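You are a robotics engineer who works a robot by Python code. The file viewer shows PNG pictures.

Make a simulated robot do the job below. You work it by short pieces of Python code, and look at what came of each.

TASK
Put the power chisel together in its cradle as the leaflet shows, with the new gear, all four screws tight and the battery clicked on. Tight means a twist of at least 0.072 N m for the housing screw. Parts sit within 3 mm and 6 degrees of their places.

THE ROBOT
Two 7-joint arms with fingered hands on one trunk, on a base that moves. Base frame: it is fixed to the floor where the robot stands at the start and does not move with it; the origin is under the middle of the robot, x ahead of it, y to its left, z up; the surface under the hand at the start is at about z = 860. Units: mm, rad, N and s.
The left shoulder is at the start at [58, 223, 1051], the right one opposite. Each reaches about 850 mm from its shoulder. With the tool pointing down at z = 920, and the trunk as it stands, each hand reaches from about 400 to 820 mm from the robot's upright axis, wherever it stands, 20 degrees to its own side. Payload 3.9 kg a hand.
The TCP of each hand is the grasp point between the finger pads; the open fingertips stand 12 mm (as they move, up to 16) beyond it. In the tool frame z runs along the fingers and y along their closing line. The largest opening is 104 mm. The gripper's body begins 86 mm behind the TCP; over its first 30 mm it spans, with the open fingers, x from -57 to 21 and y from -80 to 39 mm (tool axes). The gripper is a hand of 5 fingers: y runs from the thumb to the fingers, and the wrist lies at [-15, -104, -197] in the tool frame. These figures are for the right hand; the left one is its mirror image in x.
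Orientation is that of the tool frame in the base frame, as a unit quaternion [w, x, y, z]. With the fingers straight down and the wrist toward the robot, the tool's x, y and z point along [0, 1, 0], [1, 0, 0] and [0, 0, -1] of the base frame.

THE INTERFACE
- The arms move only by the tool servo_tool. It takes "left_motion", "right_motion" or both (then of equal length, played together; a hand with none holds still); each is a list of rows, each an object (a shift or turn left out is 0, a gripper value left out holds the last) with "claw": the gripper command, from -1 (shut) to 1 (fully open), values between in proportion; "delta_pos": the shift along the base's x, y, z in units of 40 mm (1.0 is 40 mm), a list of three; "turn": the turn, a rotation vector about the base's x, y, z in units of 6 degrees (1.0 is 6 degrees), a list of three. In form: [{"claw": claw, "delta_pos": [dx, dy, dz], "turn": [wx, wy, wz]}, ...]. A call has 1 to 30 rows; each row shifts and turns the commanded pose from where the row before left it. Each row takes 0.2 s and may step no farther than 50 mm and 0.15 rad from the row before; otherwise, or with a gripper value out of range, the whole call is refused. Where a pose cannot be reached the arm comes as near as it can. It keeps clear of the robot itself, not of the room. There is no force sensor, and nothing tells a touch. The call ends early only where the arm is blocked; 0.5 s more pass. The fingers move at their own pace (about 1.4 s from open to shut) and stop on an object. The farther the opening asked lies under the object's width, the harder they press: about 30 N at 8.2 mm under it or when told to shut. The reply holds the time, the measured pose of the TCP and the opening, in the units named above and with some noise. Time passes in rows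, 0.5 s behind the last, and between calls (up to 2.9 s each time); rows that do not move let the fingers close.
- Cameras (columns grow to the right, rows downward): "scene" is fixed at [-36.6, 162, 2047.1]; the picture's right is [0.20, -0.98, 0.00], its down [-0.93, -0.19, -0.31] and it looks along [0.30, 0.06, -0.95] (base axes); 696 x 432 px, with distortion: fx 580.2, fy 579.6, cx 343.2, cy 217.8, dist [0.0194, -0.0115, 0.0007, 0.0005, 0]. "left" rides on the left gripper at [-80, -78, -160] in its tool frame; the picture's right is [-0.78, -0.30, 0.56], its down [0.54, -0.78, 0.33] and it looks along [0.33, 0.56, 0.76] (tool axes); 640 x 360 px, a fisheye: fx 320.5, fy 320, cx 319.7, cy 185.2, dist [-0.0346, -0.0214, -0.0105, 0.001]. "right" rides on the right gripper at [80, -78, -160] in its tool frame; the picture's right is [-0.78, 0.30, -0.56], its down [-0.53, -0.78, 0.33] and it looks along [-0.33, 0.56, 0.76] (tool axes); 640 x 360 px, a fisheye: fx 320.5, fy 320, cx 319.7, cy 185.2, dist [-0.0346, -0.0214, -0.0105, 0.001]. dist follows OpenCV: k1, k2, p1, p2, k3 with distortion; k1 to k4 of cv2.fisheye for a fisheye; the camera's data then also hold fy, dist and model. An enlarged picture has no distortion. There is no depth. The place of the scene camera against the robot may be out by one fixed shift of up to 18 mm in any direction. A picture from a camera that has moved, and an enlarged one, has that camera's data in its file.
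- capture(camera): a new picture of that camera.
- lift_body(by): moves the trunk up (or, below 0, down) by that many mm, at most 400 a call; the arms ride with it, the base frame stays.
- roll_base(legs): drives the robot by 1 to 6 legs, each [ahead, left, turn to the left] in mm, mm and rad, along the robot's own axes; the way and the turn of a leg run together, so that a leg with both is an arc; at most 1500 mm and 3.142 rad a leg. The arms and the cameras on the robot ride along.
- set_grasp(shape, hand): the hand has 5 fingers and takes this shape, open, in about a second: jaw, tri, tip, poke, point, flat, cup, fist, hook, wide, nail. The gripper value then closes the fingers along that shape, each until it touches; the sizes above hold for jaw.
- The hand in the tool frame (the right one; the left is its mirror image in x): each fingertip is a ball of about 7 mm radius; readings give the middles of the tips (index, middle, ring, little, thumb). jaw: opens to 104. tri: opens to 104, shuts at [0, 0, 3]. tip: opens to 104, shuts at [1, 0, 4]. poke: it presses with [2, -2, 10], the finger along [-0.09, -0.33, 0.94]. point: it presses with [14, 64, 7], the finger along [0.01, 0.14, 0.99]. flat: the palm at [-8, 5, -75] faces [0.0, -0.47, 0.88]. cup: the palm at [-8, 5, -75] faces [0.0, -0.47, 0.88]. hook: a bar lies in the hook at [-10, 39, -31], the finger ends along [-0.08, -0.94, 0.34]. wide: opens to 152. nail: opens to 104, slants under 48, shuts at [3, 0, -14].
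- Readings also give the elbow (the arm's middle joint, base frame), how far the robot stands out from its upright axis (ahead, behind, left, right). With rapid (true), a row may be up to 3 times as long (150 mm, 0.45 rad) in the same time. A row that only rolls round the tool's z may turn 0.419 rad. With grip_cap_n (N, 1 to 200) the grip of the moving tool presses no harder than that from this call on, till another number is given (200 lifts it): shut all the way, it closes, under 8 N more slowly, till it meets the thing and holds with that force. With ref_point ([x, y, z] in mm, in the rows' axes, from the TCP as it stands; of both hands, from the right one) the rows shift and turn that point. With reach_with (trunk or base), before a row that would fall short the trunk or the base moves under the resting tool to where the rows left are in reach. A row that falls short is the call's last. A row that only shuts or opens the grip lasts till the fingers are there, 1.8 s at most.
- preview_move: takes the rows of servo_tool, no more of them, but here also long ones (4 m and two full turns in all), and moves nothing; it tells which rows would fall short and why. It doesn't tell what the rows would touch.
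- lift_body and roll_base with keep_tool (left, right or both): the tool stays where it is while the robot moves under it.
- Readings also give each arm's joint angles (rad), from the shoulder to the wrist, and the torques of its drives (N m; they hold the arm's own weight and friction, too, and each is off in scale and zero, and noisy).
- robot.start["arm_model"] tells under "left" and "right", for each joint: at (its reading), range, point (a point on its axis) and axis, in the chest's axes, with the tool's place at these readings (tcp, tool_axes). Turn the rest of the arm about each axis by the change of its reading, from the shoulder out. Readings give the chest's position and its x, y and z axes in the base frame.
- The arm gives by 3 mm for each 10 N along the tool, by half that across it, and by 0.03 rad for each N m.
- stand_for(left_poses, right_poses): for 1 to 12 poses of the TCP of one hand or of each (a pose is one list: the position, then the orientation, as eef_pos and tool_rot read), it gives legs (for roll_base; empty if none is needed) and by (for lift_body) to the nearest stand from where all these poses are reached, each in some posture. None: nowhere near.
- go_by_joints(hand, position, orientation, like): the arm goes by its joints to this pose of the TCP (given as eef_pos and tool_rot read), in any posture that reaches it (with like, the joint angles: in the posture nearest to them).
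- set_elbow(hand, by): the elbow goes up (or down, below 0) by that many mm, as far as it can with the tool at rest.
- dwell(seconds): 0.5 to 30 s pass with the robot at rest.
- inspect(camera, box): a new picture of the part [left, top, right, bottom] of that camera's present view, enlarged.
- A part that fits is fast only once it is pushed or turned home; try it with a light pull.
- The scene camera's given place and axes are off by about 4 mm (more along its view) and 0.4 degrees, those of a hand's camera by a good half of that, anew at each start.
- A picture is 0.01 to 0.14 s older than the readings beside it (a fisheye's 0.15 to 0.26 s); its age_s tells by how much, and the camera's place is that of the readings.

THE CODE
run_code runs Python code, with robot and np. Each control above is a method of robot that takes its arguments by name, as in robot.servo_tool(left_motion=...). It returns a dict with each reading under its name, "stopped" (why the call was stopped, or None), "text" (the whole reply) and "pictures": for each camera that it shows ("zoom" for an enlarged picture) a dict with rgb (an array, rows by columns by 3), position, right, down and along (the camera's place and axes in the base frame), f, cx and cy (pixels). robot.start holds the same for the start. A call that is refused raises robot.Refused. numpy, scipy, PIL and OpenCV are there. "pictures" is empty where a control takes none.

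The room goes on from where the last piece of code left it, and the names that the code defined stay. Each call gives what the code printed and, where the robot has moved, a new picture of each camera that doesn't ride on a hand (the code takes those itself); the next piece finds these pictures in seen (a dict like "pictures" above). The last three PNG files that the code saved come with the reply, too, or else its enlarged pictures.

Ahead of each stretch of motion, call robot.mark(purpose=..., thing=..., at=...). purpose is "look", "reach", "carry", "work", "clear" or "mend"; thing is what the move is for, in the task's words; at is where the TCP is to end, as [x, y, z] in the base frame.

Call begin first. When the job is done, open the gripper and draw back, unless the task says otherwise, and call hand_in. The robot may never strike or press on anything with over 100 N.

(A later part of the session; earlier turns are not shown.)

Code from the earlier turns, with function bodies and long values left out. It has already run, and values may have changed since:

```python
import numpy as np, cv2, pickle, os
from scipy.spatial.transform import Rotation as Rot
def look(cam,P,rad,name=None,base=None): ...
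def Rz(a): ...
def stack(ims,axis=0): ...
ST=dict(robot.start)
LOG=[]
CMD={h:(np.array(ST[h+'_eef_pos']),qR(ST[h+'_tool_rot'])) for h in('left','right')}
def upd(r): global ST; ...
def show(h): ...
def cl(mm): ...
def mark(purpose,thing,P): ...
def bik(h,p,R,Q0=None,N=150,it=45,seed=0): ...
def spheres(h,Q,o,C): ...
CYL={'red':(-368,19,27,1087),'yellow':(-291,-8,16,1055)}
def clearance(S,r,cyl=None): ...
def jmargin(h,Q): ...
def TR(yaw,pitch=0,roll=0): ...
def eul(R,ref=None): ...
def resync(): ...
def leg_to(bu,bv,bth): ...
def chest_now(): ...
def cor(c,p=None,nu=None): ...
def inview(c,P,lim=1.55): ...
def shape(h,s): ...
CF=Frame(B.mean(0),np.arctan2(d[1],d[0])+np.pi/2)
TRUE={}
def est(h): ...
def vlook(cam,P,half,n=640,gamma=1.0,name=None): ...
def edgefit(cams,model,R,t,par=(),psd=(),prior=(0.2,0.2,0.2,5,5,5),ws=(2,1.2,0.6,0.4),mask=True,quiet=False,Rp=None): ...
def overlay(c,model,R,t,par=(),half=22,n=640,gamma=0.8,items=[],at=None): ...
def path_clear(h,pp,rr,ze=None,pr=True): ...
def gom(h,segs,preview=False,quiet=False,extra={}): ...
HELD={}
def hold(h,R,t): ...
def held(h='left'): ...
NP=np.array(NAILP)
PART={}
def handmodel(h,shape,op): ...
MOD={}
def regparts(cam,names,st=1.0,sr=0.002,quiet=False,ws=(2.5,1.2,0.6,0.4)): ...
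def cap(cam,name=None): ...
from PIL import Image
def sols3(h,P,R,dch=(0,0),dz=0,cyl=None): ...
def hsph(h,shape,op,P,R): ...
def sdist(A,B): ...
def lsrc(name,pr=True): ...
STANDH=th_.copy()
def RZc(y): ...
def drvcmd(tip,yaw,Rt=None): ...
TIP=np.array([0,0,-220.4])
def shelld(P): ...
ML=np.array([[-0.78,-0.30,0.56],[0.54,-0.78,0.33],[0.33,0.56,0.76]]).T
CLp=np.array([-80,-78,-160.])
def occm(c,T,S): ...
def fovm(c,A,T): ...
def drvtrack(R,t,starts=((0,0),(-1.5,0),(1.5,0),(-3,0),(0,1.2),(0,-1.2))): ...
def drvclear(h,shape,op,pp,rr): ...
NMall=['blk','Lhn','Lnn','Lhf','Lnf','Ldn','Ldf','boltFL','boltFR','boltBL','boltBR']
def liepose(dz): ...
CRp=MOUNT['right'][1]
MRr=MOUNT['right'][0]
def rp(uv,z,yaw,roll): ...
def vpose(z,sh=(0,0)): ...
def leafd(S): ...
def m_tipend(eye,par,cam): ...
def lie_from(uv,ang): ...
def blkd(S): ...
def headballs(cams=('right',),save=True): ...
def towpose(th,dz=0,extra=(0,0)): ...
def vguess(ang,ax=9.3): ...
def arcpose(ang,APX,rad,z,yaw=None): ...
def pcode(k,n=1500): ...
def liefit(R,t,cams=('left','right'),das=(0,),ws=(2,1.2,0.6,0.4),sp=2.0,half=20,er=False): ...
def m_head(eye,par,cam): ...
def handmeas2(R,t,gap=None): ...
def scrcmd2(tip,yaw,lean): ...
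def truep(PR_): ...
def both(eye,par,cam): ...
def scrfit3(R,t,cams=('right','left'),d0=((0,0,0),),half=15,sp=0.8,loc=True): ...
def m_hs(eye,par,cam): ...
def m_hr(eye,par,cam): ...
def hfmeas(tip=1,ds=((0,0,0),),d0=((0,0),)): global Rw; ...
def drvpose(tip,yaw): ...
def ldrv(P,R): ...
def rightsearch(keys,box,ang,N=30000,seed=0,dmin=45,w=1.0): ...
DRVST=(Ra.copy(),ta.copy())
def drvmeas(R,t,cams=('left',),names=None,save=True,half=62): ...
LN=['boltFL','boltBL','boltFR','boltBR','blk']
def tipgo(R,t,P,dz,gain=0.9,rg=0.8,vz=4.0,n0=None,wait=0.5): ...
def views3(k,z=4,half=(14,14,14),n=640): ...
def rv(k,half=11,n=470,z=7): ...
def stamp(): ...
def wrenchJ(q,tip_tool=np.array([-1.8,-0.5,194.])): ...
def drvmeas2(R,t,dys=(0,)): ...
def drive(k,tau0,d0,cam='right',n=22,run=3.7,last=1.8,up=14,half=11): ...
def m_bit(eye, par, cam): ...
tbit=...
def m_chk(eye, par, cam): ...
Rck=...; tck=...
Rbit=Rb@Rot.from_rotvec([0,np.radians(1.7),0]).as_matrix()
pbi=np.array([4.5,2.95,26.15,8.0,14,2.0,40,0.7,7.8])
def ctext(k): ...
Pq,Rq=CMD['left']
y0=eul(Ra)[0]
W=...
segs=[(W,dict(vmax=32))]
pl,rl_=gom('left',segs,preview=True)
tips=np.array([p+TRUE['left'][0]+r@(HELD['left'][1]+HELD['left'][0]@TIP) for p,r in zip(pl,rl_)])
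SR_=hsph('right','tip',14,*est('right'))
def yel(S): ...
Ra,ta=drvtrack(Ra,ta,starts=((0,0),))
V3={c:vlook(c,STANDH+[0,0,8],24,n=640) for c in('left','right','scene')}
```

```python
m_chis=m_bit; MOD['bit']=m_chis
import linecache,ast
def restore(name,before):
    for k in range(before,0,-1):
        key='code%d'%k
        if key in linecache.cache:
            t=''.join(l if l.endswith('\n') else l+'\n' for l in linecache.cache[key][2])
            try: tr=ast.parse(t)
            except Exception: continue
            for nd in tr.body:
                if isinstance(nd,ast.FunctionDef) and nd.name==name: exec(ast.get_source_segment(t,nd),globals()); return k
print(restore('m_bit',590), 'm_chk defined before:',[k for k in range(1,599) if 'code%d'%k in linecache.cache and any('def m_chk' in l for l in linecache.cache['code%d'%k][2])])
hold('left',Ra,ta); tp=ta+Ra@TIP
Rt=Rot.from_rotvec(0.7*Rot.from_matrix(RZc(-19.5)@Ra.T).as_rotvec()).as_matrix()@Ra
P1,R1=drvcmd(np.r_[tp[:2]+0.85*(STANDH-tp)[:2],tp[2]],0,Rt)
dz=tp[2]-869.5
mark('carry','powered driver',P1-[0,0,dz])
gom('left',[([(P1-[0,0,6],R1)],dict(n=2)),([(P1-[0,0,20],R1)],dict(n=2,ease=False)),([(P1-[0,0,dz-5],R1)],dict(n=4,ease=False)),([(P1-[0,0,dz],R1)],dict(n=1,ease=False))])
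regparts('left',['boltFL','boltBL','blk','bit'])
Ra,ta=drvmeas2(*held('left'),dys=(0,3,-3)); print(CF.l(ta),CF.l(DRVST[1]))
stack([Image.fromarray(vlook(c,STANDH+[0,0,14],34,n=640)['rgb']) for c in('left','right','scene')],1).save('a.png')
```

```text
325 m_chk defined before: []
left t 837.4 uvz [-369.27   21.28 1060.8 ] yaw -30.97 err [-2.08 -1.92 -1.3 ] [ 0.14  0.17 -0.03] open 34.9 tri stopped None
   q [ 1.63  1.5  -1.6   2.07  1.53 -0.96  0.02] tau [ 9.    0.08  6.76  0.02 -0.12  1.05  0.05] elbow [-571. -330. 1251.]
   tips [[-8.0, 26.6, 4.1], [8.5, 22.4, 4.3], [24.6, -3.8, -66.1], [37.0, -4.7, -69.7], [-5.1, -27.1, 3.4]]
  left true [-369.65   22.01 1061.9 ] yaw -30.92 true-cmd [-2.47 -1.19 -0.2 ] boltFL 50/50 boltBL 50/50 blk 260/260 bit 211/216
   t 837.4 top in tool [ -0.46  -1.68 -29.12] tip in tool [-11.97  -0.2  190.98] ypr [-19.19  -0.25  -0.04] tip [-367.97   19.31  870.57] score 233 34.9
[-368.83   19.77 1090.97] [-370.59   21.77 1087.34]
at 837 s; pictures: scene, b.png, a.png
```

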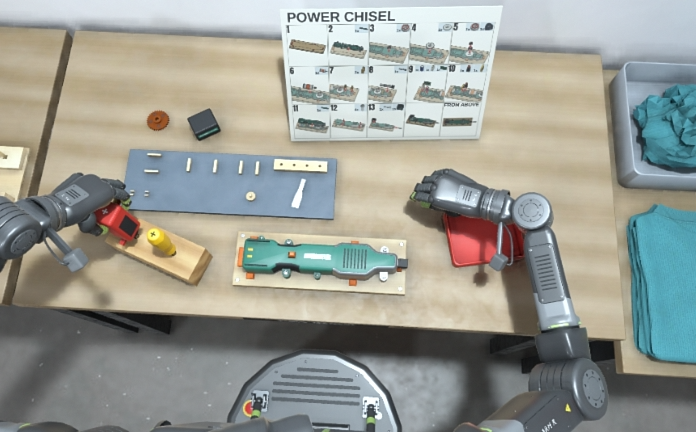

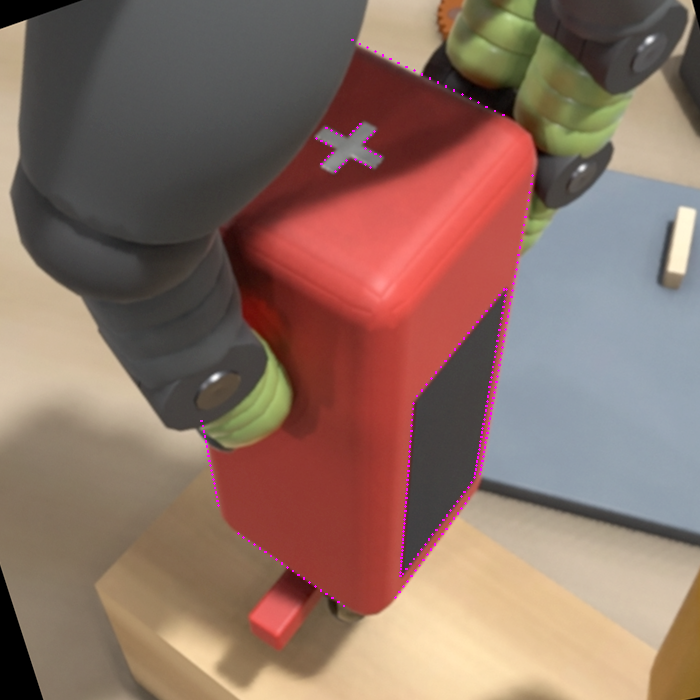

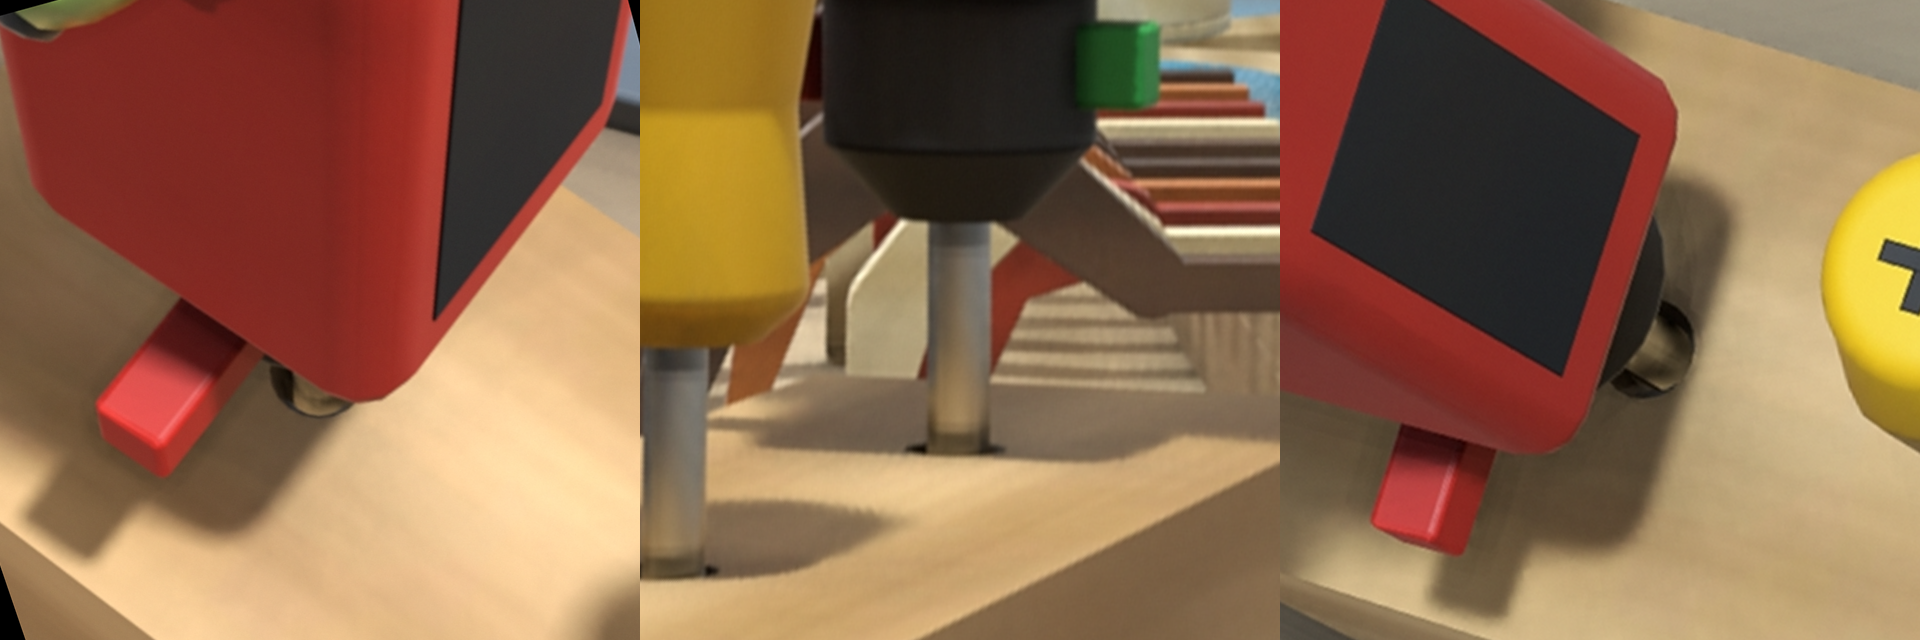

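```python
o0,C0=chest_now()
XG=18.0
def bitpose(yaw,Pb,XG=XG,hz=4.3):
    """TCP for a nail pinch over the bit's point x=XG; Pb = that point on the bit's axis"""
    R=TR(yaw); return Pb+[0,0,hz]-R@NP,R
Gb=tbit+Rbit@[XG,0,0]; print(CF.l(Gb))
PB,RB=bitpose(eul(Rbit)[0],np.r_[Gb[:2],869.7],hz=7.2)
PI,RI=bitpose(-0.5,tck+Rck@[28.2+XG+5,0,0],hz=5); PI2,_=bitpose(-0.5,tck+Rck@[28.2+XG-16,0,0],hz=5)
print(CF.l(PB),CF.l(PI),CF.l(PI2))
CYL['red']=(-370,21,27,1087)
for d in((0,0),(60,0),(120,0),(180,0),(0,-50),(100,-50)):
    print(d); 
    for nm,P,R in(('pick',PB,RB),('ins',PI,RI),('ins2',PI2,RI)): print('   ',nm,sols3('left',P,R,dch=d))
print(ST['robot x, y, heading'],CF.l(o0))
```

```text
[-58.33 139.   871.84]
[-58.37 141.06 862.5 ] [227.1   -1.48 895.51] [206.1   -1.22 895.5 ]
(0, 0)
    pick m 0.64 clr 51 elbow [-303.  -58. 1179.] q [ 1.4  0.2 -1.9  0.9 -0.8  1.   1.6]
    ins none
    ins2 m 0.05 clr 134 elbow [-113. -114. 1096.] q [ 1.  -0.3 -1.6  1.3  0.4 -1.6  1.6]
(60, 0)
    pick m 0.65 clr 56 elbow [-283.  -67. 1185.] q [ 1.4  0.4 -1.9  0.9 -0.7  1.   1.5]
    ins m 0.18 clr 145 elbow [ -92. -102. 1089.] q [ 1.  -0.2 -1.6  1.4  0.4 -1.6  1.6]
    ins2 m 0.25 clr 124 elbow [-113.  -97. 1086.] q [ 1.  -0.2 -1.6  1.5  0.4 -1.7  1.6]
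(120, 0)
    pick m 0.72 clr 57 elbow [-256.  -81. 1180.] q [ 1.4  0.5 -1.8  0.9 -0.8  1.1  1.5]
    ins m 0.36 clr 142 elbow [ -90.  -78. 1109.] q [ 1.1 -0.  -1.7  1.7  0.5 -1.6  1.7]
    ins2 m 0.41 clr 131 elbow [-108.  -66. 1134.] q [ 1.2  0.  -1.7  1.7  0.6 -1.6  1.8]
(180, 0)
    pick m 0.78 clr 63 elbow [-220.  -95. 1173.] q [ 1.3  0.6 -1.7  0.8 -0.8  1.2  1.4]
    ins m 0.49 clr 172 elbow [ -77.  -54. 1172.] q [ 1.3  0.1 -1.9  1.8  0.6 -1.5  1.9]
    ins2 m 0.54 clr 174 elbow [ -90.  -50. 1195.] q [ 1.4  0.1 -2.   1.9  0.7 -1.5  2. ]
(0, -50)
    pick none
    ins none
    ins2 m 0.04 clr 165 elbow [-108. -156. 1115.] q [ 1.1 -0.4 -1.6  1.1  0.5 -1.5  1.5]
(100, -50)
    pick m 0.15 clr 96 elbow [-142. -110. 1149.] q [ 1.2 -0.1  1.3  0.2 -0.6 -1.5 -2. ]
    ins m 0.30 clr 164 elbow [ -91. -133. 1104.] q [ 1.1 -0.1 -1.6  1.4  0.5 -1.5  1.5]
    ins2 m 0.37 clr 145 elbow [-112. -130. 1105.] q [ 1.1 -0.  -1.6  1.5  0.5 -1.5  1.6]
[-162.6, 246.6, 0.146] [ -21.6  -410.76 1250.3 ]
at 837 s; pictures: none, as the robot has not moved
```

```python
seenb=[]
for L_ in LOG:
    b=L_.get('robot x, y, heading')
    if b is not None and (not seenb or np.abs(np.array(b)-seenb[-1][1]).max()>5): seenb.append((L_['time'],np.array(b)))
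for t_,b in seenb: print(round(t_),CF.l([b[0],b[1],0])[:2].round(0),round(np.degrees(b[2]-CF.ang),1))
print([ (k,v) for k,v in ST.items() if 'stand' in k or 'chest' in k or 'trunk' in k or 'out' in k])
Rbat,tbat,pbat=PART['bat']; print(CF.l(tbat),eul(Rbat),pbat); _=lsrc('spheres'); _=lsrc('clearance'); _=lsrc('chest_now'); _=lsrc('rightsearch'); _=lsrc('occm'); _=lsrc('fovm')
```

```text
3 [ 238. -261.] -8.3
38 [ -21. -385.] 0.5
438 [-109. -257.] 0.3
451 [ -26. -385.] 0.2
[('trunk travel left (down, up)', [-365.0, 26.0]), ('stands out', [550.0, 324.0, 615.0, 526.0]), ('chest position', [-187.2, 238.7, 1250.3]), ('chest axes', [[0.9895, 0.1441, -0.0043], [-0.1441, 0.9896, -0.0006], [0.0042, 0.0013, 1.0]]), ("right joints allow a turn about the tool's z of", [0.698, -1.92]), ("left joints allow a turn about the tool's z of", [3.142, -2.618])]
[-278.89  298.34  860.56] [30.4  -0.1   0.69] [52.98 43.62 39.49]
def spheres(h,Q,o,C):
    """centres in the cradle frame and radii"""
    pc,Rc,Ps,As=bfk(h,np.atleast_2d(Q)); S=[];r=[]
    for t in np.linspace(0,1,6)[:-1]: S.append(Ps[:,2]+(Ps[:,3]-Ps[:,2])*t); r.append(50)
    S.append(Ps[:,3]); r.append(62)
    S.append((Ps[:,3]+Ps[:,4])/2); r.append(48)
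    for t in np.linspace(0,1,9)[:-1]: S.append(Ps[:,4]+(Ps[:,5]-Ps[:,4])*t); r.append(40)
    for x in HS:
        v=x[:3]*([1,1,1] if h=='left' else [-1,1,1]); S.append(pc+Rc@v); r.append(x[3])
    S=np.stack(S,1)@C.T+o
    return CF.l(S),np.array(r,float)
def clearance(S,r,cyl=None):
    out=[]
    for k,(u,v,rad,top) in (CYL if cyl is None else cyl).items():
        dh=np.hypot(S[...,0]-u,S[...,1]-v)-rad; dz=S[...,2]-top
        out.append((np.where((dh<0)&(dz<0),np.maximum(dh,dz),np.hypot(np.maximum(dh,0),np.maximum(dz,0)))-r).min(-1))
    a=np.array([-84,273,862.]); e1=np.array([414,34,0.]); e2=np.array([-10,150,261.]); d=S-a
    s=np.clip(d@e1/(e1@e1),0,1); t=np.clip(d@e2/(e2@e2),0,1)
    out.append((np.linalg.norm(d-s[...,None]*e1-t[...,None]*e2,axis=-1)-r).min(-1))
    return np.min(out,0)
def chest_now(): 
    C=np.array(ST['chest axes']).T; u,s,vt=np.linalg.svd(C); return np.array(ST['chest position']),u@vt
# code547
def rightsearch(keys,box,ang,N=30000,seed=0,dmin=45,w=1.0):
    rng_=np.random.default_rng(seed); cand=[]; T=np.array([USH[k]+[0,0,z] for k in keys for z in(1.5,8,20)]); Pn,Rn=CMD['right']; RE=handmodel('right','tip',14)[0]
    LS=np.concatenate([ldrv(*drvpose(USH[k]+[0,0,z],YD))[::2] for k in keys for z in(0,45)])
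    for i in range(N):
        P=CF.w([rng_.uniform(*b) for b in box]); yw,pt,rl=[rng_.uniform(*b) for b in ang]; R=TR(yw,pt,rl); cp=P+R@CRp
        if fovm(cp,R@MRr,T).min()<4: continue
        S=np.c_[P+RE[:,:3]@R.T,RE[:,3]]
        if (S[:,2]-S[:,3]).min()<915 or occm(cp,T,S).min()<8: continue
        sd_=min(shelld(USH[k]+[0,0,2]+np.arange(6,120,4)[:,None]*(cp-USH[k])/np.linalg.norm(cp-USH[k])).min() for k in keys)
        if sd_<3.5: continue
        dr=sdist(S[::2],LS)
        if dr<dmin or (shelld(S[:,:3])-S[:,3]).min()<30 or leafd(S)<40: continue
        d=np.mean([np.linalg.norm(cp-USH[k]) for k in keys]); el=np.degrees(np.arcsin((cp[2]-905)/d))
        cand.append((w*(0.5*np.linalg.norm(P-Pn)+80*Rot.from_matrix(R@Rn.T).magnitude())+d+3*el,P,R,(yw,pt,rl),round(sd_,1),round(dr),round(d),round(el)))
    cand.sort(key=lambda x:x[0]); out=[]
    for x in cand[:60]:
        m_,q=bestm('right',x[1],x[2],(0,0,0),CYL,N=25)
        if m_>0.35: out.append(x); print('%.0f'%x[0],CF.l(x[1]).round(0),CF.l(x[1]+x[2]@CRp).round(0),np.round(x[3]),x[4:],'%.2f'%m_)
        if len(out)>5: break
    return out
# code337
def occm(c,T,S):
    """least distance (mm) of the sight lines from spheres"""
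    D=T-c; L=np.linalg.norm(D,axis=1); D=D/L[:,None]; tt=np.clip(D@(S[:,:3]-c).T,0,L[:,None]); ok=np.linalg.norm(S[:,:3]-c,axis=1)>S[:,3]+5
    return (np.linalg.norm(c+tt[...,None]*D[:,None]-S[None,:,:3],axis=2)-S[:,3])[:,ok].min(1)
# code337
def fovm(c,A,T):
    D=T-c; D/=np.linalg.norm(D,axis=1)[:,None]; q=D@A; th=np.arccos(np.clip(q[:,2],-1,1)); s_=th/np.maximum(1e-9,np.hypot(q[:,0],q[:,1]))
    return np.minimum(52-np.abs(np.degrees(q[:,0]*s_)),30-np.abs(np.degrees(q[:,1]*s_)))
at 837 s; pictures: none, as the robot has not moved
```

```python
bx,by,bh=ST['robot x, y, heading']; BO=np.array([bx,by,0.])
def chest_at(du,dv,dth,dz=0):
    Rr=Rz(np.radians(dth)); return BO+CF.R@[du,dv,dz]+Rr@(o0-BO),Rr@C0
def bm2(h,P,R,b,N=50,br=None):
    o,C=chest_at(*b); Q=bik(h,C.T@(P-o),C.T@R,N=N,it=35)
    if br is not None and len(Q): Q=Q[br(Q)]
    if not len(Q): return -1,None
    S,r=spheres(h,Q,o,C); c=clearance(S,r); m=np.minimum(np.minimum(jmargin(h,Q),c/60),((S[...,2]-r)[:,:15].min(1)-900)/60); i=m.argmax(); return m[i],Q[i]
BATH=CF.w([-123,0,925.4])
poses={'pick':(PB,RB),'ins':(PI,RI),'batY':(tbat+[0,0,24],TR(30.4)),'plY':(BATH+[0,0,24],TR(0)),'batX':(tbat+[0,0,24],TR(-59.6)),'plX':(BATH+[0,0,24],TR(-90))}
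print(list(poses))
for b in[(0,0,0),(120,0,0),(180,0,0),(120,60,0),(180,60,0),(120,110,0),(180,110,0),(0,0,-20),(60,0,-15),(60,60,-15),(100,60,-10),(0,60,-20)]:
    print(b,[round(float(bm2('left',P,R,b)[0]),2) for P,R in poses.values()])
```

```text
['pick', 'ins', 'batY', 'plY', 'batX', 'plX']
(0, 0, 0) [0.65, -1.0, 0.61, 0.25, -1.0, 0.62]
(120, 0, 0) [0.61, 0.33, 0.63, 0.19, -1.0, 0.68]
(180, 0, 0) [0.73, 0.49, 0.41, 0.22, -1.0, 0.76]
(120, 60, 0) [0.4, 0.24, 0.55, 0.0, -1.0, 0.45]
(180, 60, 0) [0.51, 0.3, 0.79, 0.04, -1.0, 0.54]
(120, 110, 0) [0.29, 0.12, 0.44, -1.0, 0.42, 0.29]
(180, 110, 0) [0.43, 0.28, 0.57, -1.0, 0.09, 0.38]
(0, 0, -20) [0.51, 0.32, 0.49, 0.01, 0.53, 0.35]
(60, 0, -15) [0.57, 0.39, 0.57, 0.02, -1.0, 0.43]
(60, 60, -15) [0.59, 0.31, 0.54, -1.0, 0.56, 0.22]
(100, 60, -10) [0.46, 0.32, 0.55, -1.0, 0.52, 0.31]
(0, 60, -20) [0.32, 0.21, 0.51, -1.0, 0.76, 0.14]
at 837 s; pictures: none, as the robot has not moved
```

```python
for b in[(150,0,0,0),(170,0,0,0),(170,-25,0,0),(170,0,0,-60),(170,-25,0,-60),(170,0,0,20),(200,0,0,0)]:
    out=[round(float(bm2('left',P,R,b)[0]),2) for P,R in((PB,RB),(PI,RI))]
    for pt in(0,12,24):
        out.append([round(float(bm2('left',P,R,b)[0]),2) for P,R in((tbat+[0,0,24],TR(30.4,pt)),(BATH+[0,0,24],TR(0,pt)))])
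    print(b,out)
```

```text
(150, 0, 0, 0) [0.73, 0.37, [0.54, 0.2], [-1.0, 0.33], [-1.0, 0.49]]
(170, 0, 0, 0) [0.75, 0.41, [0.46, 0.21], [-1.0, 0.34], [-1.0, 0.5]]
(170, -25, 0, 0) [0.58, 0.48, [-1.0, 0.3], [-1.0, 0.43], [-1.0, 0.6]]
(170, 0, 0, -60) [0.56, 0.46, [0.6, 0.16], [-1.0, 0.3], [-1.0, 0.47]]
(170, -25, 0, -60) [0.59, 0.49, [0.19, 0.25], [-1.0, 0.39], [-1.0, 0.57]]
(170, 0, 0, 20) [0.76, 0.37, [0.35, 0.24], [-1.0, 0.36], [-1.0, 0.52]]
(200, 0, 0, 0) [0.7, 0.45, [0.26, 0.24], [-1.0, 0.37], [-1.0, 0.53]]
at 837 s; pictures: none, as the robot has not moved
```

```python
for b in[(150,0,0,0),(150,20,0,0),(150,0,0,-70),(150,20,0,-70),(120,0,-8,0),(120,0,-8,-60),(90,0,-15,0),(90,0,-15,-60),(50,-10,-22,0)]:
    out=[round(float(bm2('left',P,R,b)[0]),2) for P,R in((PB,RB),(PI,RI))]
    for pt in(0,-12,-24):
        out.append([round(float(bm2('left',P,R,b)[0]),2) for P,R in((tbat+[0,0,24],TR(-59.6,pt)),(BATH+[0,0,24],TR(-90,pt)))])
    out.append([round(float(bm2('left',P,R,b)[0]),2) for P,R in((tbat+[0,0,24],TR(30.4,0)),(BATH+[0,0,24],TR(0,0)))])
    print(b,out)
m_,q=bm2('left',BATH+[0,0,24],TR(0),(170,0,0,0)); print(m_,q); print([j['range'] for j in robot.start['arm_model']['left']['joints']] if 'joints' in robot.start['arm_model']['left'] else robot.start['arm_model']['left'].keys())
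```

```text
(150, 0, 0, 0) [0.73, 0.37, [-1.0, 0.71], [-1.0, 0.32], [-1.0, -0.29], [0.54, 0.2]]
(150, 20, 0, 0) [0.59, 0.33, [-1.0, 0.64], [-1.0, 0.32], [-1.0, -0.29], [0.68, 0.14]]
(150, 0, 0, -70) [0.52, 0.4, [-1.0, 0.66], [-1.0, 0.32], [-1.0, -0.29], [0.61, 0.14]]
(150, 20, 0, -70) [0.5, 0.39, [-1.0, 0.59], [-1.0, 0.32], [-1.0, -0.29], [0.55, 0.07]]
(120, 0, -8, 0) [0.59, 0.31, [-1.0, 0.57], [-1.0, 0.32], [-1.0, -0.28], [0.71, 0.09]]
(120, 0, -8, -60) [0.6, 0.44, [-1.0, 0.52], [-1.0, 0.32], [-1.0, -0.29], [0.6, 0.03]]
(90, 0, -15, 0) [0.65, 0.32, [-1.0, 0.45], [-1.0, 0.32], [-1.0, -0.29], [0.61, 0.01]]
(90, 0, -15, -60) [0.49, 0.39, [0.15, 0.4], [0.07, 0.32], [-1.0, -0.29], [0.47, -1.0]]
(50, -10, -22, 0) [0.73, 0.32, [0.46, 0.38], [0.42, 0.32], [-0.22, -0.29], [0.63, -1.0]]
0.2147611364997779 [ 0.16  0.9  -0.29  2.3  -2.58  1.45 -2.43]
dict_keys(['at', 'range', 'point', 'axis', 'slides', 'tcp', 'tool_axes'])
at 837 s; pictures: none, as the robot has not moved
```

```python
def follow(h,q,wps,b,step=25,pr=True):
    """follow straight legs between poses by least joint change"""
    o,C=chest_at(*b); res=[]
    for (P1,R1),(P2,R2) in zip(wps[:-1],wps[1:]):
        rv=Rot.from_matrix(R2@R1.T).as_rotvec(); n=max(2,int(np.linalg.norm(P2-P1)/step),int(np.linalg.norm(rv)/0.1)); ms=[]; cs_=[]
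        for s in np.linspace(0,1,n+1)[1:]:
            P=P1+s*(P2-P1); R=Rot.from_rotvec(s*rv).as_matrix()@R1
            Q=bik(h,C.T@(P-o),C.T@R,Q0=[q]+[q+np.random.default_rng(i).normal(0,0.12,7) for i in range(12)],it=25)
            if not len(Q): ms.append(-1); cs_.append(0); continue
            mm=jmargin(h,Q); dq=np.abs(Q-q).max(1); i=np.argmax(np.minimum(mm,0.5)-0.7*dq); q=Q[i]; S,r=spheres(h,q,o,C); ms.append(float(mm[i])); cs_.append(clearance(S,r)[0])
        res.append((round(min(ms),2),round(min(cs_))))
        if pr: print('   ',CF.l(P2).round(0),'min margin %.2f end %.2f clr %.0f'%(min(ms),ms[-1],min(cs_)),q.round(1))
    return q,res
def ride(P,R,b):
    Rr=Rz(np.radians(b[2])); return BO+CF.R@[b[0],b[1],0]+Rr@(P-BO),Rr@R
Pq,Rq=est('left'); q0=np.array(ST['left_joint angles'])
q1,_=follow('left',q0,[(Pq,Rq),(Pq+[0,0,55],Rq)],(0,0,0))
for b,gy in(((170,0,0),0),((50,-10,-22),-90),((70,-10,-25),-90)):
    print(b)
    wps=[ride(Pq+[0,0,55],Rq,b),(PB+[0,0,70],RB),(PB,RB),(PB+[0,0,60],RB),(CF.w([130,95,950]),TR(-45)),(PI+CF.R@[5,0,25],RI),(PI2,RI),(PI2+[0,0,70],RI),(tbat+[0,0,110],TR(30.4+gy)),(tbat+[0,0,24],TR(30.4+gy)),(tbat+[0,0,120],TR(30.4+gy)),(BATH+[0,0,50],TR(gy)),(BATH+[0,0,24],TR(gy))]
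    follow('left',q1,wps,b)
```

```text
[-370.   22. 1117.] min margin 0.46 end 0.48 clr 19 [ 1.8  1.5 -1.5  2.   1.6 -1.1  0. ]
(170, 0, 0)
    [-58. 141. 933.] min margin 0.50 end 0.50 clr 42 [ 1.1  0.6 -1.1  1.   1.8 -1.5 -1.5]
    [-58. 141. 863.] min margin 0.53 end 0.59 clr 34 [ 1.1  0.5 -1.1  0.9  1.8 -1.4 -1.6]
    [-58. 141. 923.] min margin 0.51 end 0.51 clr 37 [ 1.1  0.6 -1.1  1.   1.8 -1.5 -1.5]
    [130.  95. 950.] min margin 0.52 end 0.76 clr 52 [ 1.3  0.6 -1.6  1.8  1.  -0.9  0.6]
    [232.  -1. 921.] min margin 0.23 end 0.23 clr 70 [ 0.9  0.1 -1.4  1.8  0.3 -1.8  1.5]
    [206.  -1. 896.] min margin 0.26 end 0.30 clr 128 [ 0.9  0.2 -1.5  1.9  0.3 -1.7  1.5]
    [206.  -1. 966.] min margin 0.16 end 0.16 clr 126 [ 1.1  0.2 -1.4  2.   0.5 -1.8  1.5]
    [-279.  298.  971.] min margin 0.23 end 0.50 clr 99 [ 1.6  0.6 -2.1  0.7  1.5 -0.8  0.9]
    [-279.  298.  885.] min margin 0.46 end 0.46 clr 73 [ 1.4  0.5 -2.1  0.5  1.5 -0.6  0.8]
    [-279.  298.  981.] min margin 0.55 end 0.61 clr 90 [ 1.6  0.6 -2.   0.7  1.4 -0.8  0.9]
    [-123.   -0.  975.] min margin 0.19 end 0.19 clr 73 [ 0.7  1.3 -0.9  2.3  0.7 -1.3  1.1]
    [-123.   -0.  949.] min margin 0.20 end 0.21 clr 96 [ 0.7  1.2 -1.   2.3  0.6 -1.2  1.1]
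(50, -10, -22)
    [-58. 141. 933.] min margin 0.52 end 0.83 clr 21 [ 1.   1.  -1.2  1.5  1.9 -1.2 -1.1]
    [-58. 141. 863.] min margin 0.88 end 0.93 clr -3 [ 0.9  0.9 -1.2  1.3  1.9 -1.1 -1.3]
    [-58. 141. 923.] min margin 0.85 end 0.85 clr 6 [ 1.   1.  -1.2  1.4  1.9 -1.2 -1.2]
    [130.  95. 950.] min margin 0.66 end 0.66 clr -14 [ 0.9  0.6 -1.1  1.8  0.7 -1.3  0.7]
    [232.  -1. 921.] min margin 0.09 end 0.09 clr -5 [ 0.8  0.  -1.1  1.7  0.  -1.9  1.4]
    [206.  -1. 896.] min margin 0.10 end 0.13 clr 135 [ 0.7  0.1 -1.1  1.7 -0.  -1.9  1.4]
    [206.  -1. 966.] min margin -1.00 end -1.00 clr 0 [ 0.8  0.1 -1.1  1.8  0.1 -2.   1.4]
    [-279.  298.  971.] min margin 0.00 end 0.70 clr -23 [ 1.   1.  -0.7  0.7  1.7 -1.3 -1.1]
    [-279.  298.  885.] min margin 0.46 end 0.46 clr -15 [ 0.9  0.8 -0.5  0.5  1.5 -1.2 -1.3]
    [-279.  298.  981.] min margin 0.58 end 0.69 clr -2 [ 1.   1.  -0.7  0.7  1.6 -1.3 -1.1]
    [-123.   -0.  975.] min margin 0.35 end 0.35 clr 30 [-0.1  1.5 -0.1  2.2  1.8 -0.9 -0.7]
    [-123.   -0.  949.] min margin 0.36 end 0.37 clr 53 [-0.1  1.4 -0.2  2.1  1.7 -0.9 -0.8]
(70, -10, -25)
    [-58. 141. 933.] min margin 0.52 end 0.88 clr 37 [ 1.   1.1 -1.2  1.5  2.  -1.1 -1.2]
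    [-58. 141. 863.] min margin 0.90 end 0.91 clr 10 [ 0.9  1.1 -1.2  1.4  2.  -1.  -1.3]
    [-58. 141. 923.] min margin 0.89 end 0.89 clr 20 [ 1.   1.1 -1.2  1.5  2.  -1.1 -1.2]
    [130.  95. 950.] min margin 0.58 end 0.58 clr -1 [ 0.9  0.8 -1.1  1.9  0.7 -1.2  0.7]
    [232.  -1. 921.] min margin 0.05 end 0.05 clr -5 [ 0.8  0.1 -1.1  1.8  0.1 -2.   1.5]
    [206.  -1. 896.] min margin 0.07 end 0.09 clr 124 [ 0.7  0.2 -1.1  1.8  0.1 -1.9  1.5]
    [206.  -1. 966.] min margin -1.00 end -1.00 clr 0 [ 0.8  0.2 -1.1  1.9  0.1 -2.   1.5]
    [-279.  298.  971.] min margin 0.03 end 0.66 clr 53 [ 1.3  1.2 -1.4  0.7  2.2 -1.1 -1.2]
    [-279.  298.  885.] min margin 0.47 end 0.47 clr 24 [ 1.1  1.  -1.5  0.5  2.4 -1.1 -1.5]
    [-279.  298.  981.] min margin 0.57 end 0.68 clr 41 [ 1.3  1.2 -1.4  0.7  2.2 -1.2 -1.2]
    [-123.   -0.  975.] min margin 0.33 end 0.33 clr 68 [ 0.3  1.8 -0.7  2.2  2.1 -0.7 -1. ]
    [-123.   -0.  949.] min margin 0.34 end 0.36 clr 57 [ 0.3  1.7 -0.8  2.2  2.  -0.6 -1. ]
at 837 s; pictures: none, as the robot has not moved
```

```python
BS=(180,0,0,0)
Pn,Rn=ride(*est('right'),BS); print(CF.l(Pn))
LSs=[hsph('left','nail',16,P,RI) for P in(PI,PI2)]; LSa=np.concatenate(LSs)
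LSpath=np.concatenate([hsph('left','nail',16,P,R)[::2] for P,R in((PI,RI),(PI2,RI),(PI+CF.R@[10,0,30],RI),(PI2+[0,0,60],RI),(CF.w([180,45,945]),TR(-20)))])
cpl=PI+RI@CLp; print('left cam',CF.l(cpl))
Tq=np.array([tck+Rck@x for x in([0,0,7],[0,0,-3],[0,4.7,0],[0,-4.7,0],[7,0,3],[20,0,3],[33,0,3])])
print('left occl',occm(cpl,Tq,LSs[0]).round(0),'fov',fovm(cpl,RI@ML,Tq).round(0))
def info(cp):
    d=cp-tck; n=np.cross(Rck[:,0],d); n/=np.linalg.norm(n); n=(Rck.T@n)[1:]; return np.outer(n,n)/(np.linalg.norm(d)/2500)**2
IL=info(cpl)
rng_=np.random.default_rng(1); cand=[]; RE=handmodel('right','tip',14)[0]
for i in range(60000):
    P=CF.w([rng_.uniform(150,480),rng_.uniform(-160,230),rng_.uniform(900,1010)]); yw,pt,rl=rng_.uniform(20,150),rng_.uniform(-55,15),rng_.uniform(-35,35); R=TR(yw,pt,rl); cp=P+R@CRp
    if fovm(cp,R@MRr,Tq).min()<4: continue
    C_=np.linalg.inv(IL+info(cp)); sd_=np.sqrt(np.linalg.eigvalsh(C_).max())
    if sd_>0.25: continue
    S=np.c_[P+RE[:,:3]@R.T,RE[:,3]]
    if (S[:,2]-S[:,3]).min()<905 or occm(cp,Tq,S).min()<8: continue
    oc=occm(cp,Tq,LSs[0]).min()
    if oc<1.5: continue
    dr=sdist(S[::2],LSpath)
    if dr<35 or (shelld(S[:,:3])-S[:,3]).min()<30 or leafd(S)<40: continue
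    cand.append((sd_*1500+0.4*np.linalg.norm(P-Pn)+60*Rot.from_matrix(R@Rn.T).magnitude(),P,R,(yw,pt,rl),round(sd_,3),round(dr),round(oc)))
cand.sort(key=lambda x:x[0]); print(len(cand)); OB=[]
for x in cand[:150]:
    m_,q=bm2('right',x[1],x[2],BS,N=25)
    if m_>0.3: OB.append(x); print('%.0f'%x[0],CF.l(x[1]).round(0),CF.l(x[1]+x[2]@CRp).round(0),np.round(x[3]),x[4:],'%.2f'%m_,q.round(1))
    if len(OB)>9: break
cp=Pn+Rn@CRp; print('as it rides',np.sqrt(np.linalg.eigvalsh(np.linalg.inv(IL+info(cp))).max()),occm(cp,Tq,LSs[0]).round(0),fovm(cp,Rn@MRr,Tq).min())
```

```text
[376.59 121.3  948.15]
left cam [ 306.41  -80.17 1055.51]
left occl [-14. -14. -11. -16. -11.  -5.   1.] fov [14. 14. 15. 13. 15. 16. 18.]
43
as it rides 0.36787099470734125 [-4.  2. -1.  2. -1.  3.  8.] 8.793953434540093
at 837 s; pictures: none, as the robot has not moved
```

```python
NPR=NP*[-1,1,1]
def bitposeR(yaw,Pb,hz=4.3,pt=0,rl=0):
    R=TR(yaw,pt,rl); return Pb+[0,0,hz]-R@NPR,R
PBr,RBr=bitposeR(eul(Rbit)[0],np.r_[Gb[:2],869.7],hz=7.2)
PIr,RIr=bitposeR(-0.5,tck+Rck@[28.2+XG+5,0,0],hz=5); PI2r,_=bitposeR(-0.5,tck+Rck@[28.2+XG-16,0,0],hz=5)
cpr=PIr+RIr@CRp; print(CF.l(cpr),occm(cpr,Tq,hsph('right','nail',16,PIr,RIr)).round(0),fovm(cpr,RIr@MRr,Tq).round(0))
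print(robot.start['arm_model']['right']['range'])
for b in[(0,0,0,0),(-60,0,0,0),(-120,0,0,0),(-180,0,0,0),(-60,50,0,0),(-120,50,0,0),(-180,50,0,0),(-120,0,0,-70),(-180,0,0,-70),(-120,50,0,-70),(-80,120,0,0),(-140,120,0,0),(-60,0,12,0),(-100,0,12,-50)]:
    m1,q1_=bm2('right',PBr,RBr,b); m2,q2_=bm2('right',PIr,RIr,b)
    print(b,'%.2f %.2f'%(m1,m2),None if q1_ is None else q1_.round(1),None if q2_ is None else q2_.round(1),'| bat',[round(float(bm2('left',P,R,b)[0]),2) for P,R in((tbat+[0,0,24],TR(-59.6)),(BATH+[0,0,24],TR(-90)),(tbat+[0,0,24],TR(30.4)),(BATH+[0,0,24],TR(0)))])
```

```text
[ 150.42  -78.81 1055.51] [11. 11. 11. 11. 10. 10.  9.] [30. 29. 30. 28. 28. 26. 24.]
[[-1.15192, 2.96706], [-0.40143, 2.56563], [-2.56563, 2.56563], [0.03491, 2.51327], [-2.86234, 2.86234], [-2.00713, 2.00713], [-3.00197, 3.00197]]
(0, 0, 0, 0) -1.00 0.27 None [ 1.   1.2 -1.6  2.2  0.4 -1.1  1.4] | bat [-1.0, 0.62, 0.61, 0.25]
(-60, 0, 0, 0) -1.00 0.32 None [ 0.1  1.1 -0.4  2.2  0.5 -1.1  0.9] | bat [-1.0, 0.65, 0.5, 0.35]
(-120, 0, 0, 0) 0.25 0.41 [ 1.4 -0.1 -1.9  0.7  1.4 -1.8  2.7] [-0.2  1.   0.   2.1  0.7 -1.1  0.5] | bat [-1.0, 0.39, 0.38, 0.41]
(-180, 0, 0, 0) 0.30 0.53 [ 1.4  0.1 -2.   0.9  1.4 -1.7  2.7] [-0.4  1.5 -0.1  2.  -2.3  0.6 -2.4] | bat [-1.0, 0.15, 0.27, 0.44]
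(-60, 50, 0, 0) 0.11 0.18 [ 1.5 -0.3 -2.4  0.8 -1.2  1.6 -0.3] [-0.3  0.9  0.   2.3  0.5 -1.2  0.6] | bat [0.6, 0.46, 0.36, 0.2]
(-120, 50, 0, 0) 0.14 0.27 [ 1.6 -0.1 -2.4  1.1 -1.2  1.5 -0.3] [-0.6  1.2  0.2  2.2 -2.5  0.9 -2.4] | bat [0.67, 0.06, 0.38, 0.34]
(-180, 50, 0, 0) 0.12 0.40 [ 1.4  0.2 -1.9  1.2  1.3 -1.8  2.9] [-0.6  2.1 -0.4  2.1 -0.4 -0.4  2.5] | bat [0.65, 0.11, 0.28, 0.32]
(-120, 0, 0, -70) 0.22 0.31 [ 1.7 -0.1 -2.3  0.9 -1.2  1.6 -0.5] [-0.4  1.8 -0.   2.2 -2.4  0.7 -2. ] | bat [-1.0, 0.32, 0.34, 0.34]
(-180, 0, 0, -70) 0.20 0.44 [ 1.7  0.  -2.4  1.1 -1.3  1.6 -0.4] [-0.1  1.8 -0.4  2.1  0.9 -0.5  1. ] | bat [-1.0, 0.22, 0.34, 0.46]
(-120, 50, 0, -70) 0.21 0.17 [ 1.8 -0.1 -2.4  1.2 -1.2  1.6 -0.3] [-0.4  1.   0.4  2.3 -2.3  1.3 -2.6] | bat [0.53, 0.18, 0.25, 0.29]
(-80, 120, 0, 0) 0.15 0.04 [ 1.7 -0.2 -2.4  1.3 -1.2  1.4 -0. ] [ 1.6 -0.2  2.4  2.5  2.7  1.6  0.6] | bat [0.98, 0.06, 0.72, 0.08]
(-140, 120, 0, 0) 0.09 0.16 [ 1.7 -0.1 -2.5  1.5 -1.2  1.4 -0. ] [1.7 0.  2.3 2.4 2.5 1.5 0.5] | bat [0.97, 0.18, 0.52, 0.25]
(-60, 0, 12, 0) 0.16 0.20 [ 1.5 -0.1 -2.4  0.9 -1.2  1.6 -0.3] [-0.7  1.1  0.3  2.3 -2.6  1.1 -2.3] | bat [-1.0, 0.53, -1.0, 0.47]
(-100, 0, 12, -50) 0.18 0.18 [ 1.7  0.1 -2.4  1.1 -1.2  1.6 -0.3] [2.  0.1 2.3 2.3 2.4 1.1 0.6] | bat [-1.0, 0.57, -1.0, 0.42]
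at 837 s; pictures: none, as the robot has not moved
```

```python
Tq2=np.array([tck+Rck@x for x in([0,0,7],[0,0,3.3],[0,0,-3.3],[0,4.7,0],[0,-4.7,0],[7,4.5,3],[7,-4.5,3],[20,0,3],[33,0,3],[73,0,0])])
LA=LSs[0]
print('el\\az',list(range(-60,61,10)))
for el in(5,10,15,20,25,30,40):
    print(el,[round(float(occm(tck+260*(Rck@[np.cos(np.radians(el))*np.cos(np.radians(az)),np.cos(np.radians(el))*np.sin(np.radians(az)),np.sin(np.radians(el))]),Tq2,LA).min())) for az in range(-60,61,10)])
rng_=np.random.default_rng(2); cand=[]
for i in range(150000):
    P=CF.w([rng_.uniform(150,480),rng_.uniform(-160,240),rng_.uniform(890,1000)]); yw,pt,rl=rng_.uniform(0,150),rng_.uniform(-65,0),rng_.uniform(-40,35); R=TR(yw,pt,rl); cp=P+R@CRp
    if cp[2]>1040 or fovm(cp,R@MRr,Tq2).min()<3: continue
    oc=occm(cp,Tq2,LA).min()
    if oc<1.5: continue
    S=np.c_[P+RE[:,:3]@R.T,RE[:,3]]
    if (S[:,2]-S[:,3]).min()<905 or occm(cp,Tq2,S).min()<8: continue
    dr=sdist(S[::2],LSpath)
    if dr<35 or (shelld(S[:,:3])-S[:,3]).min()<30 or leafd(S)<40: continue
    d=np.linalg.norm(cp-tck)
    cand.append((d-10*min(oc,6)+0.4*np.linalg.norm(P-Pn)+60*Rot.from_matrix(R@Rn.T).magnitude(),P,R,(yw,pt,rl),round(d),round(dr),round(oc)))
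cand.sort(key=lambda x:x[0]); print(len(cand)); OB=[]
for x in cand[:250]:
    m_,q=bm2('right',x[1],x[2],BS,N=20)
    if m_>0.2: OB.append(x); print('%.0f'%x[0],CF.l(x[1]).round(0),CF.l(x[1]+x[2]@CRp).round(0),np.round(x[3]),x[4:],'%.2f'%m_,q.round(1))
    if len(OB)>9: break
```

```text
el\az [-60, -50, -40, -30, -20, -10, 0, 10, 20, 30, 40, 50, 60]
5 [-3, -6, -7, -8, -7, -4, 3, -6, -7, -8, -7, -5, -2]
10 [-6, -8, -8, -8, -7, -3, 2, -3, -7, -7, -7, -7, -4]
15 [-7, -6, -9, -7, -3, 1, -1, -3, -4, -6, -9, -5, -5]
20 [-8, -7, -9, -7, 2, 1, -4, -6, -7, -8, -8, -8, -7]
25 [-7, -7, -10, -8, 3, -1, -6, -7, -7, -8, -8, -9, -9]
30 [-8, -7, -11, -8, 2, -3, -8, -8, -7, -7, -9, -8, -7]
40 [-8, -8, -14, -12, -3, -6, -7, -7, -7, -9, -9, -8, -8]
821
243 [258. 119. 950.] [334. -61. 965.] [ 47. -59.  -0.] (177, 42, 2) 0.50 [ 0.6  0.9 -1.2  1.7  0.8  0.4  0.1]
244 [270. 128. 946.] [358. -45. 964.] [ 78. -43. -31.] (195, 38, 2) 0.82 [ 1.   0.9 -1.6  1.7  0.9  0.3 -0.2]
248 [257. 113. 942.] [346. -58. 968.] [ 49. -56.   3.] (189, 43, 2) 0.56 [ 0.7  0.9 -1.3  1.6  0.7  0.4  0.3]
251 [292. 111. 933.] [ 349.  -59. 1011.] [ 64. -26. -19.] (210, 38, 2) 0.65 [ 0.9  1.  -1.4  1.9  0.9 -0.2 -0.1]
252 [315. 114. 948.] [ 375.  -64. 1000.] [ 64. -35. -22.] (228, 60, 3) 0.66 [ 0.8  1.1 -1.3  1.8  0.4 -0.   0.3]
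259 [255. 133. 948.] [384. -14. 942.] [ 82. -60. -19.] (210, 49, 3) 0.36 [ 0.8  0.8 -1.2  1.3  0.2  0.8  0.7]
259 [285. 103. 977.] [375. -70. 988.] [ 81. -43. -34.] (225, 40, 3) 0.68 [ 0.9  1.1 -1.4  1.8  0.7  0.3 -0.1]
260 [273. 132. 939.] [382. -28. 961.] [ 63. -56.  -5.] (213, 64, 2) 0.59 [ 0.8  0.9 -1.4  1.4  0.4  0.6  0.6]
264 [327. 108. 953.] [ 369.  -77. 1001.] [ 56. -39. -20.] (227, 68, 2) 0.60 [ 0.4  1.  -0.8  1.9  0.8 -0.1 -0.1]
265 [276.  96. 958.] [386. -63. 983.] [ 73. -50. -16.] (232, 39, 3) 0.84 [ 0.9  1.  -1.4  1.7  0.4  0.5  0.5]
at 837 s; pictures: none, as the robot has not moved
```

```python
Pq,Rq=CMD['left']; P1=Pq+CF.R@[-0.6,0.5,-3.2]
mark('carry','powered driver',P1)
gom('left',[([(P1,Rq)],dict(n=1)),([(P1,Rq)],dict(n=3,claw=cl(68)))],quiet=True)
print(ST['left_opening'],ST['left_fingertips'])
regparts('left',['boltFL','boltBL','blk','bit'],quiet=True)
Ra,ta=drvmeas2(Ra,ta-[0,0,3.4],dys=(0,-4,-8)); print(CF.l(ta),CF.l(DRVST[1]))
Ru=Rz(np.radians(-10))@Rq
segs=[([(P1+[0,0,38],Rq),(P1+CF.R@[10,35,62],Rz(np.radians(-5))@Rq),(P1+CF.R@[30,90,64],Rz(np.radians(-14))@Rq)],dict(vmax=28))]
pl,rl_=gom('left',segs,preview=True); path_clear('left',pl,rl_); drvclear('left','tri',68,pl,rl_)
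```

```text
70.7 [[-8.9, 40.8, 3.2], [9.6, 41.2, 3.8], [25.5, -7.6, -54.8], [36.0, -8.8, -61.9], [0.5, -41.8, 3.0]]
   t 839.3 top in tool [  1.32  -1.71 -29.04] tip in tool [-12.1   -0.15 190.94] ypr [-19.35  -0.72  -0.11] tip [-368.23   19.69  865.89] score 255 70.7
[-370.7    21.02 1086.27] [-370.59   21.77 1087.34]
7 rows: every row is in reach
clr [-8.  3. 27. 49. 64. 65. 69. 72.] 
margin [0.46 0.46 0.47 0.55 0.64 0.75 0.83 0.87] 
elbow z [1253. 1255. 1258. 1262. 1266. 1269. 1270. 1270.] 
q end [ 1.69  1.17 -1.51  1.65  1.79 -1.12 -0.34]
red,yellow [(2, 55), (9, 56), (10, 65), (17, 83), (23, 95), (26, 102), (36, 110), (43, 114)]
at 839 s; pictures: scene, b.png
```

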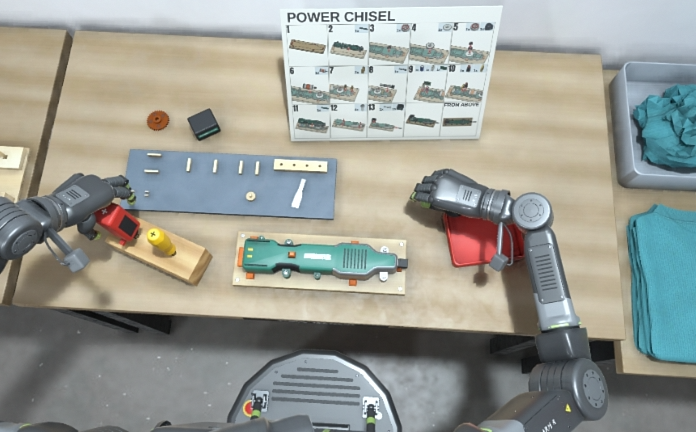

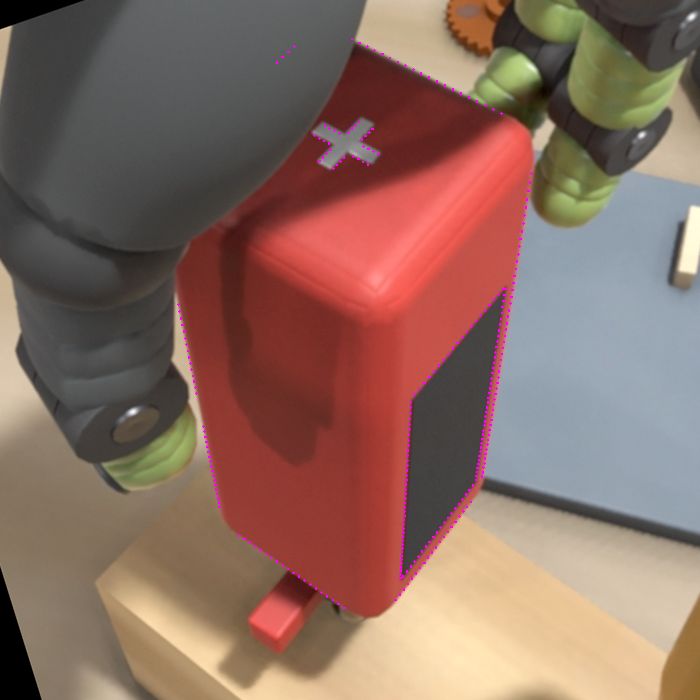

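```python
segs=[([(P1+[0,0,25],Rq),(P1+CF.R@[0,3,50],Rq),(P1+CF.R@[10,38,66],Rz(np.radians(-5))@Rq),(P1+CF.R@[30,90,66],Rz(np.radians(-14))@Rq)],dict(vmax=28,claw=cl(85)))]
pl,rl_=gom('left',segs,preview=True); drvclear('left','tri',75,pl,rl_)
mark('clear','powered driver',pl[-1]); gom('left',segs)
HELD.pop('left',None)
mark('reach','bit',PB)
shape('left','nail')
leg=leg_to(-25.9+180,-385.4,0); print(leg)
r=upd(robot.roll_base(legs=[leg])); print(r['stopped']); resync(); TRUE.clear()
bx,by,bh=ST['robot x, y, heading']; BO=np.array([bx,by,0.]); o0,C0=chest_now(); print(CF.l(BO),np.degrees(bh-CF.ang)); show('left'); show('right')
```

```text
7 rows: every row is in reach
red,yellow [(2, 57), (12, 58), (13, 68), (21, 86), (27, 98), (28, 104), (36, 111), (42, 115)]
left t 841.2 uvz [-340.02  111.45 1121.4 ] yaw -45.15 err [-2.23 -2.25 -3.5 ] [-0.32 -0.11 -0.2 ] open 86.4 tri stopped None
   q [ 1.72  1.17 -1.55  1.66  1.8  -1.1  -0.34] tau [12.66 -0.71  6.25 -0.22  0.11  0.67  0.02] elbow [-539. -230. 1275.]
   tips [[-8.7, 47.7, 4.0], [8.2, 49.5, 4.1], [25.5, -7.6, -54.8], [36.0, -8.8, -61.9], [0.2, -50.2, 2.8]]
[-0.47307473287199114, -180.03973801346396, -0.0040334348463036684]
None
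[ 164.21 -384.99    0.  ] -0.34185900149662407
left t 844.4 uvz [-149.92  112.76 1121.6 ] yaw -45.25 err [-2.47 -3.06 -0.56] [-0.17  0.02  0.11] open 98.5 nail stopped None
   q [ 1.72  1.17 -1.55  1.66  1.8  -1.1  -0.34] tau [12.28 -1.35  5.99 -0.6   0.2   0.52 -0.05] elbow [-353. -229. 1275.]
   tips [[0.5, 58.4, 2.4], [9.2, -3.8, -47.0], [25.5, -7.6, -54.8], [36.0, -8.8, -61.9], [0.2, -60.8, 1.4]]
right t 844.4 uvz [383.74 119.02 949.2 ] yaw 77.39 err [-0.99  0.57  0.64] [ 0.14  0.08 -0.24] open 13.9 tip stopped None
   q [ 0.56  0.8  -0.52  1.36  2.09 -1.09 -1.48] tau [10.97  9.01  5.65  3.75  0.97  0.25  0.16] elbow [ 614. -237. 1060.]
   tips [[-0.1, 13.8, 4.6], [-8.6, -3.5, -47.3], [-25.0, -7.1, -55.0], [-34.9, -7.9, -63.3], [-0.7, -15.8, 3.6]]
at 844 s; pictures: scene
```

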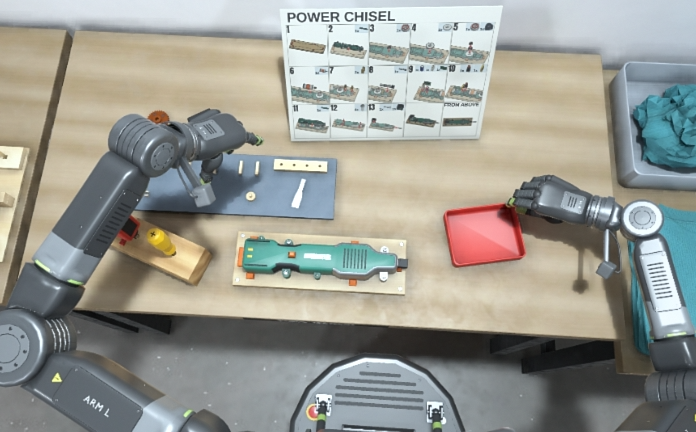

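```python
_=lsrc('handpose')
regparts('left',['boltFL','boltBL','boltFR','boltBR','blk','Lnf','Ldn','Ldf'],st=5,sr=0.01,ws=(8,5,2.5,1.2,0.6,0.4))
regparts('right',['boltFL','boltBL','boltFR','boltBR','blk','Lnf','chk'],st=5,sr=0.01,ws=(8,5,2.5,1.2,0.6,0.4))
cs=[cor(look(c,tbit+Rbit@[6,0,0],42)) for c in('left','right','scene')]
R_,t_,_=edgefit(cs,m_chis,Rbit,tbit,pbi,psd=[.005]*9,prior=(.005,.005,.03,1.5,1.5,.3),ws=(2,1.0,0.6,0.4),mask=False)
stack([overlay(c,m_chis,R_,t_,pbi,half=38,n=640,at=t_+R_@[6,0,0]) for c in cs],1).save('a.png')
print([k for k in range(400,600) if 'nailballs(' in ctext(k)])
```

```text
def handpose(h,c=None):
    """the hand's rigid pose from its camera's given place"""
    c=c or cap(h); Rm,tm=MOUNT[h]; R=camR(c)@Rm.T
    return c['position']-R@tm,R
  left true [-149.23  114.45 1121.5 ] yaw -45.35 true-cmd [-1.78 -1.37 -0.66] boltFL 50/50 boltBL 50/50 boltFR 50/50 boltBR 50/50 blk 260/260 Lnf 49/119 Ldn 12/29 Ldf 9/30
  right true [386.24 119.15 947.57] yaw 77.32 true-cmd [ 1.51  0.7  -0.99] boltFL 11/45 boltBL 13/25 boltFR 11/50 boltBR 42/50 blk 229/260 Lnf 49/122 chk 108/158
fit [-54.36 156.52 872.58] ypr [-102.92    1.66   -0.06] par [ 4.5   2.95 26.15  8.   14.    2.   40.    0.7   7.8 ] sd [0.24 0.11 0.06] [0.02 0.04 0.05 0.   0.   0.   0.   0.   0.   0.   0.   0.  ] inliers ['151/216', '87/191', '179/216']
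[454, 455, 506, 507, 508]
at 844 s; pictures: a.png
```

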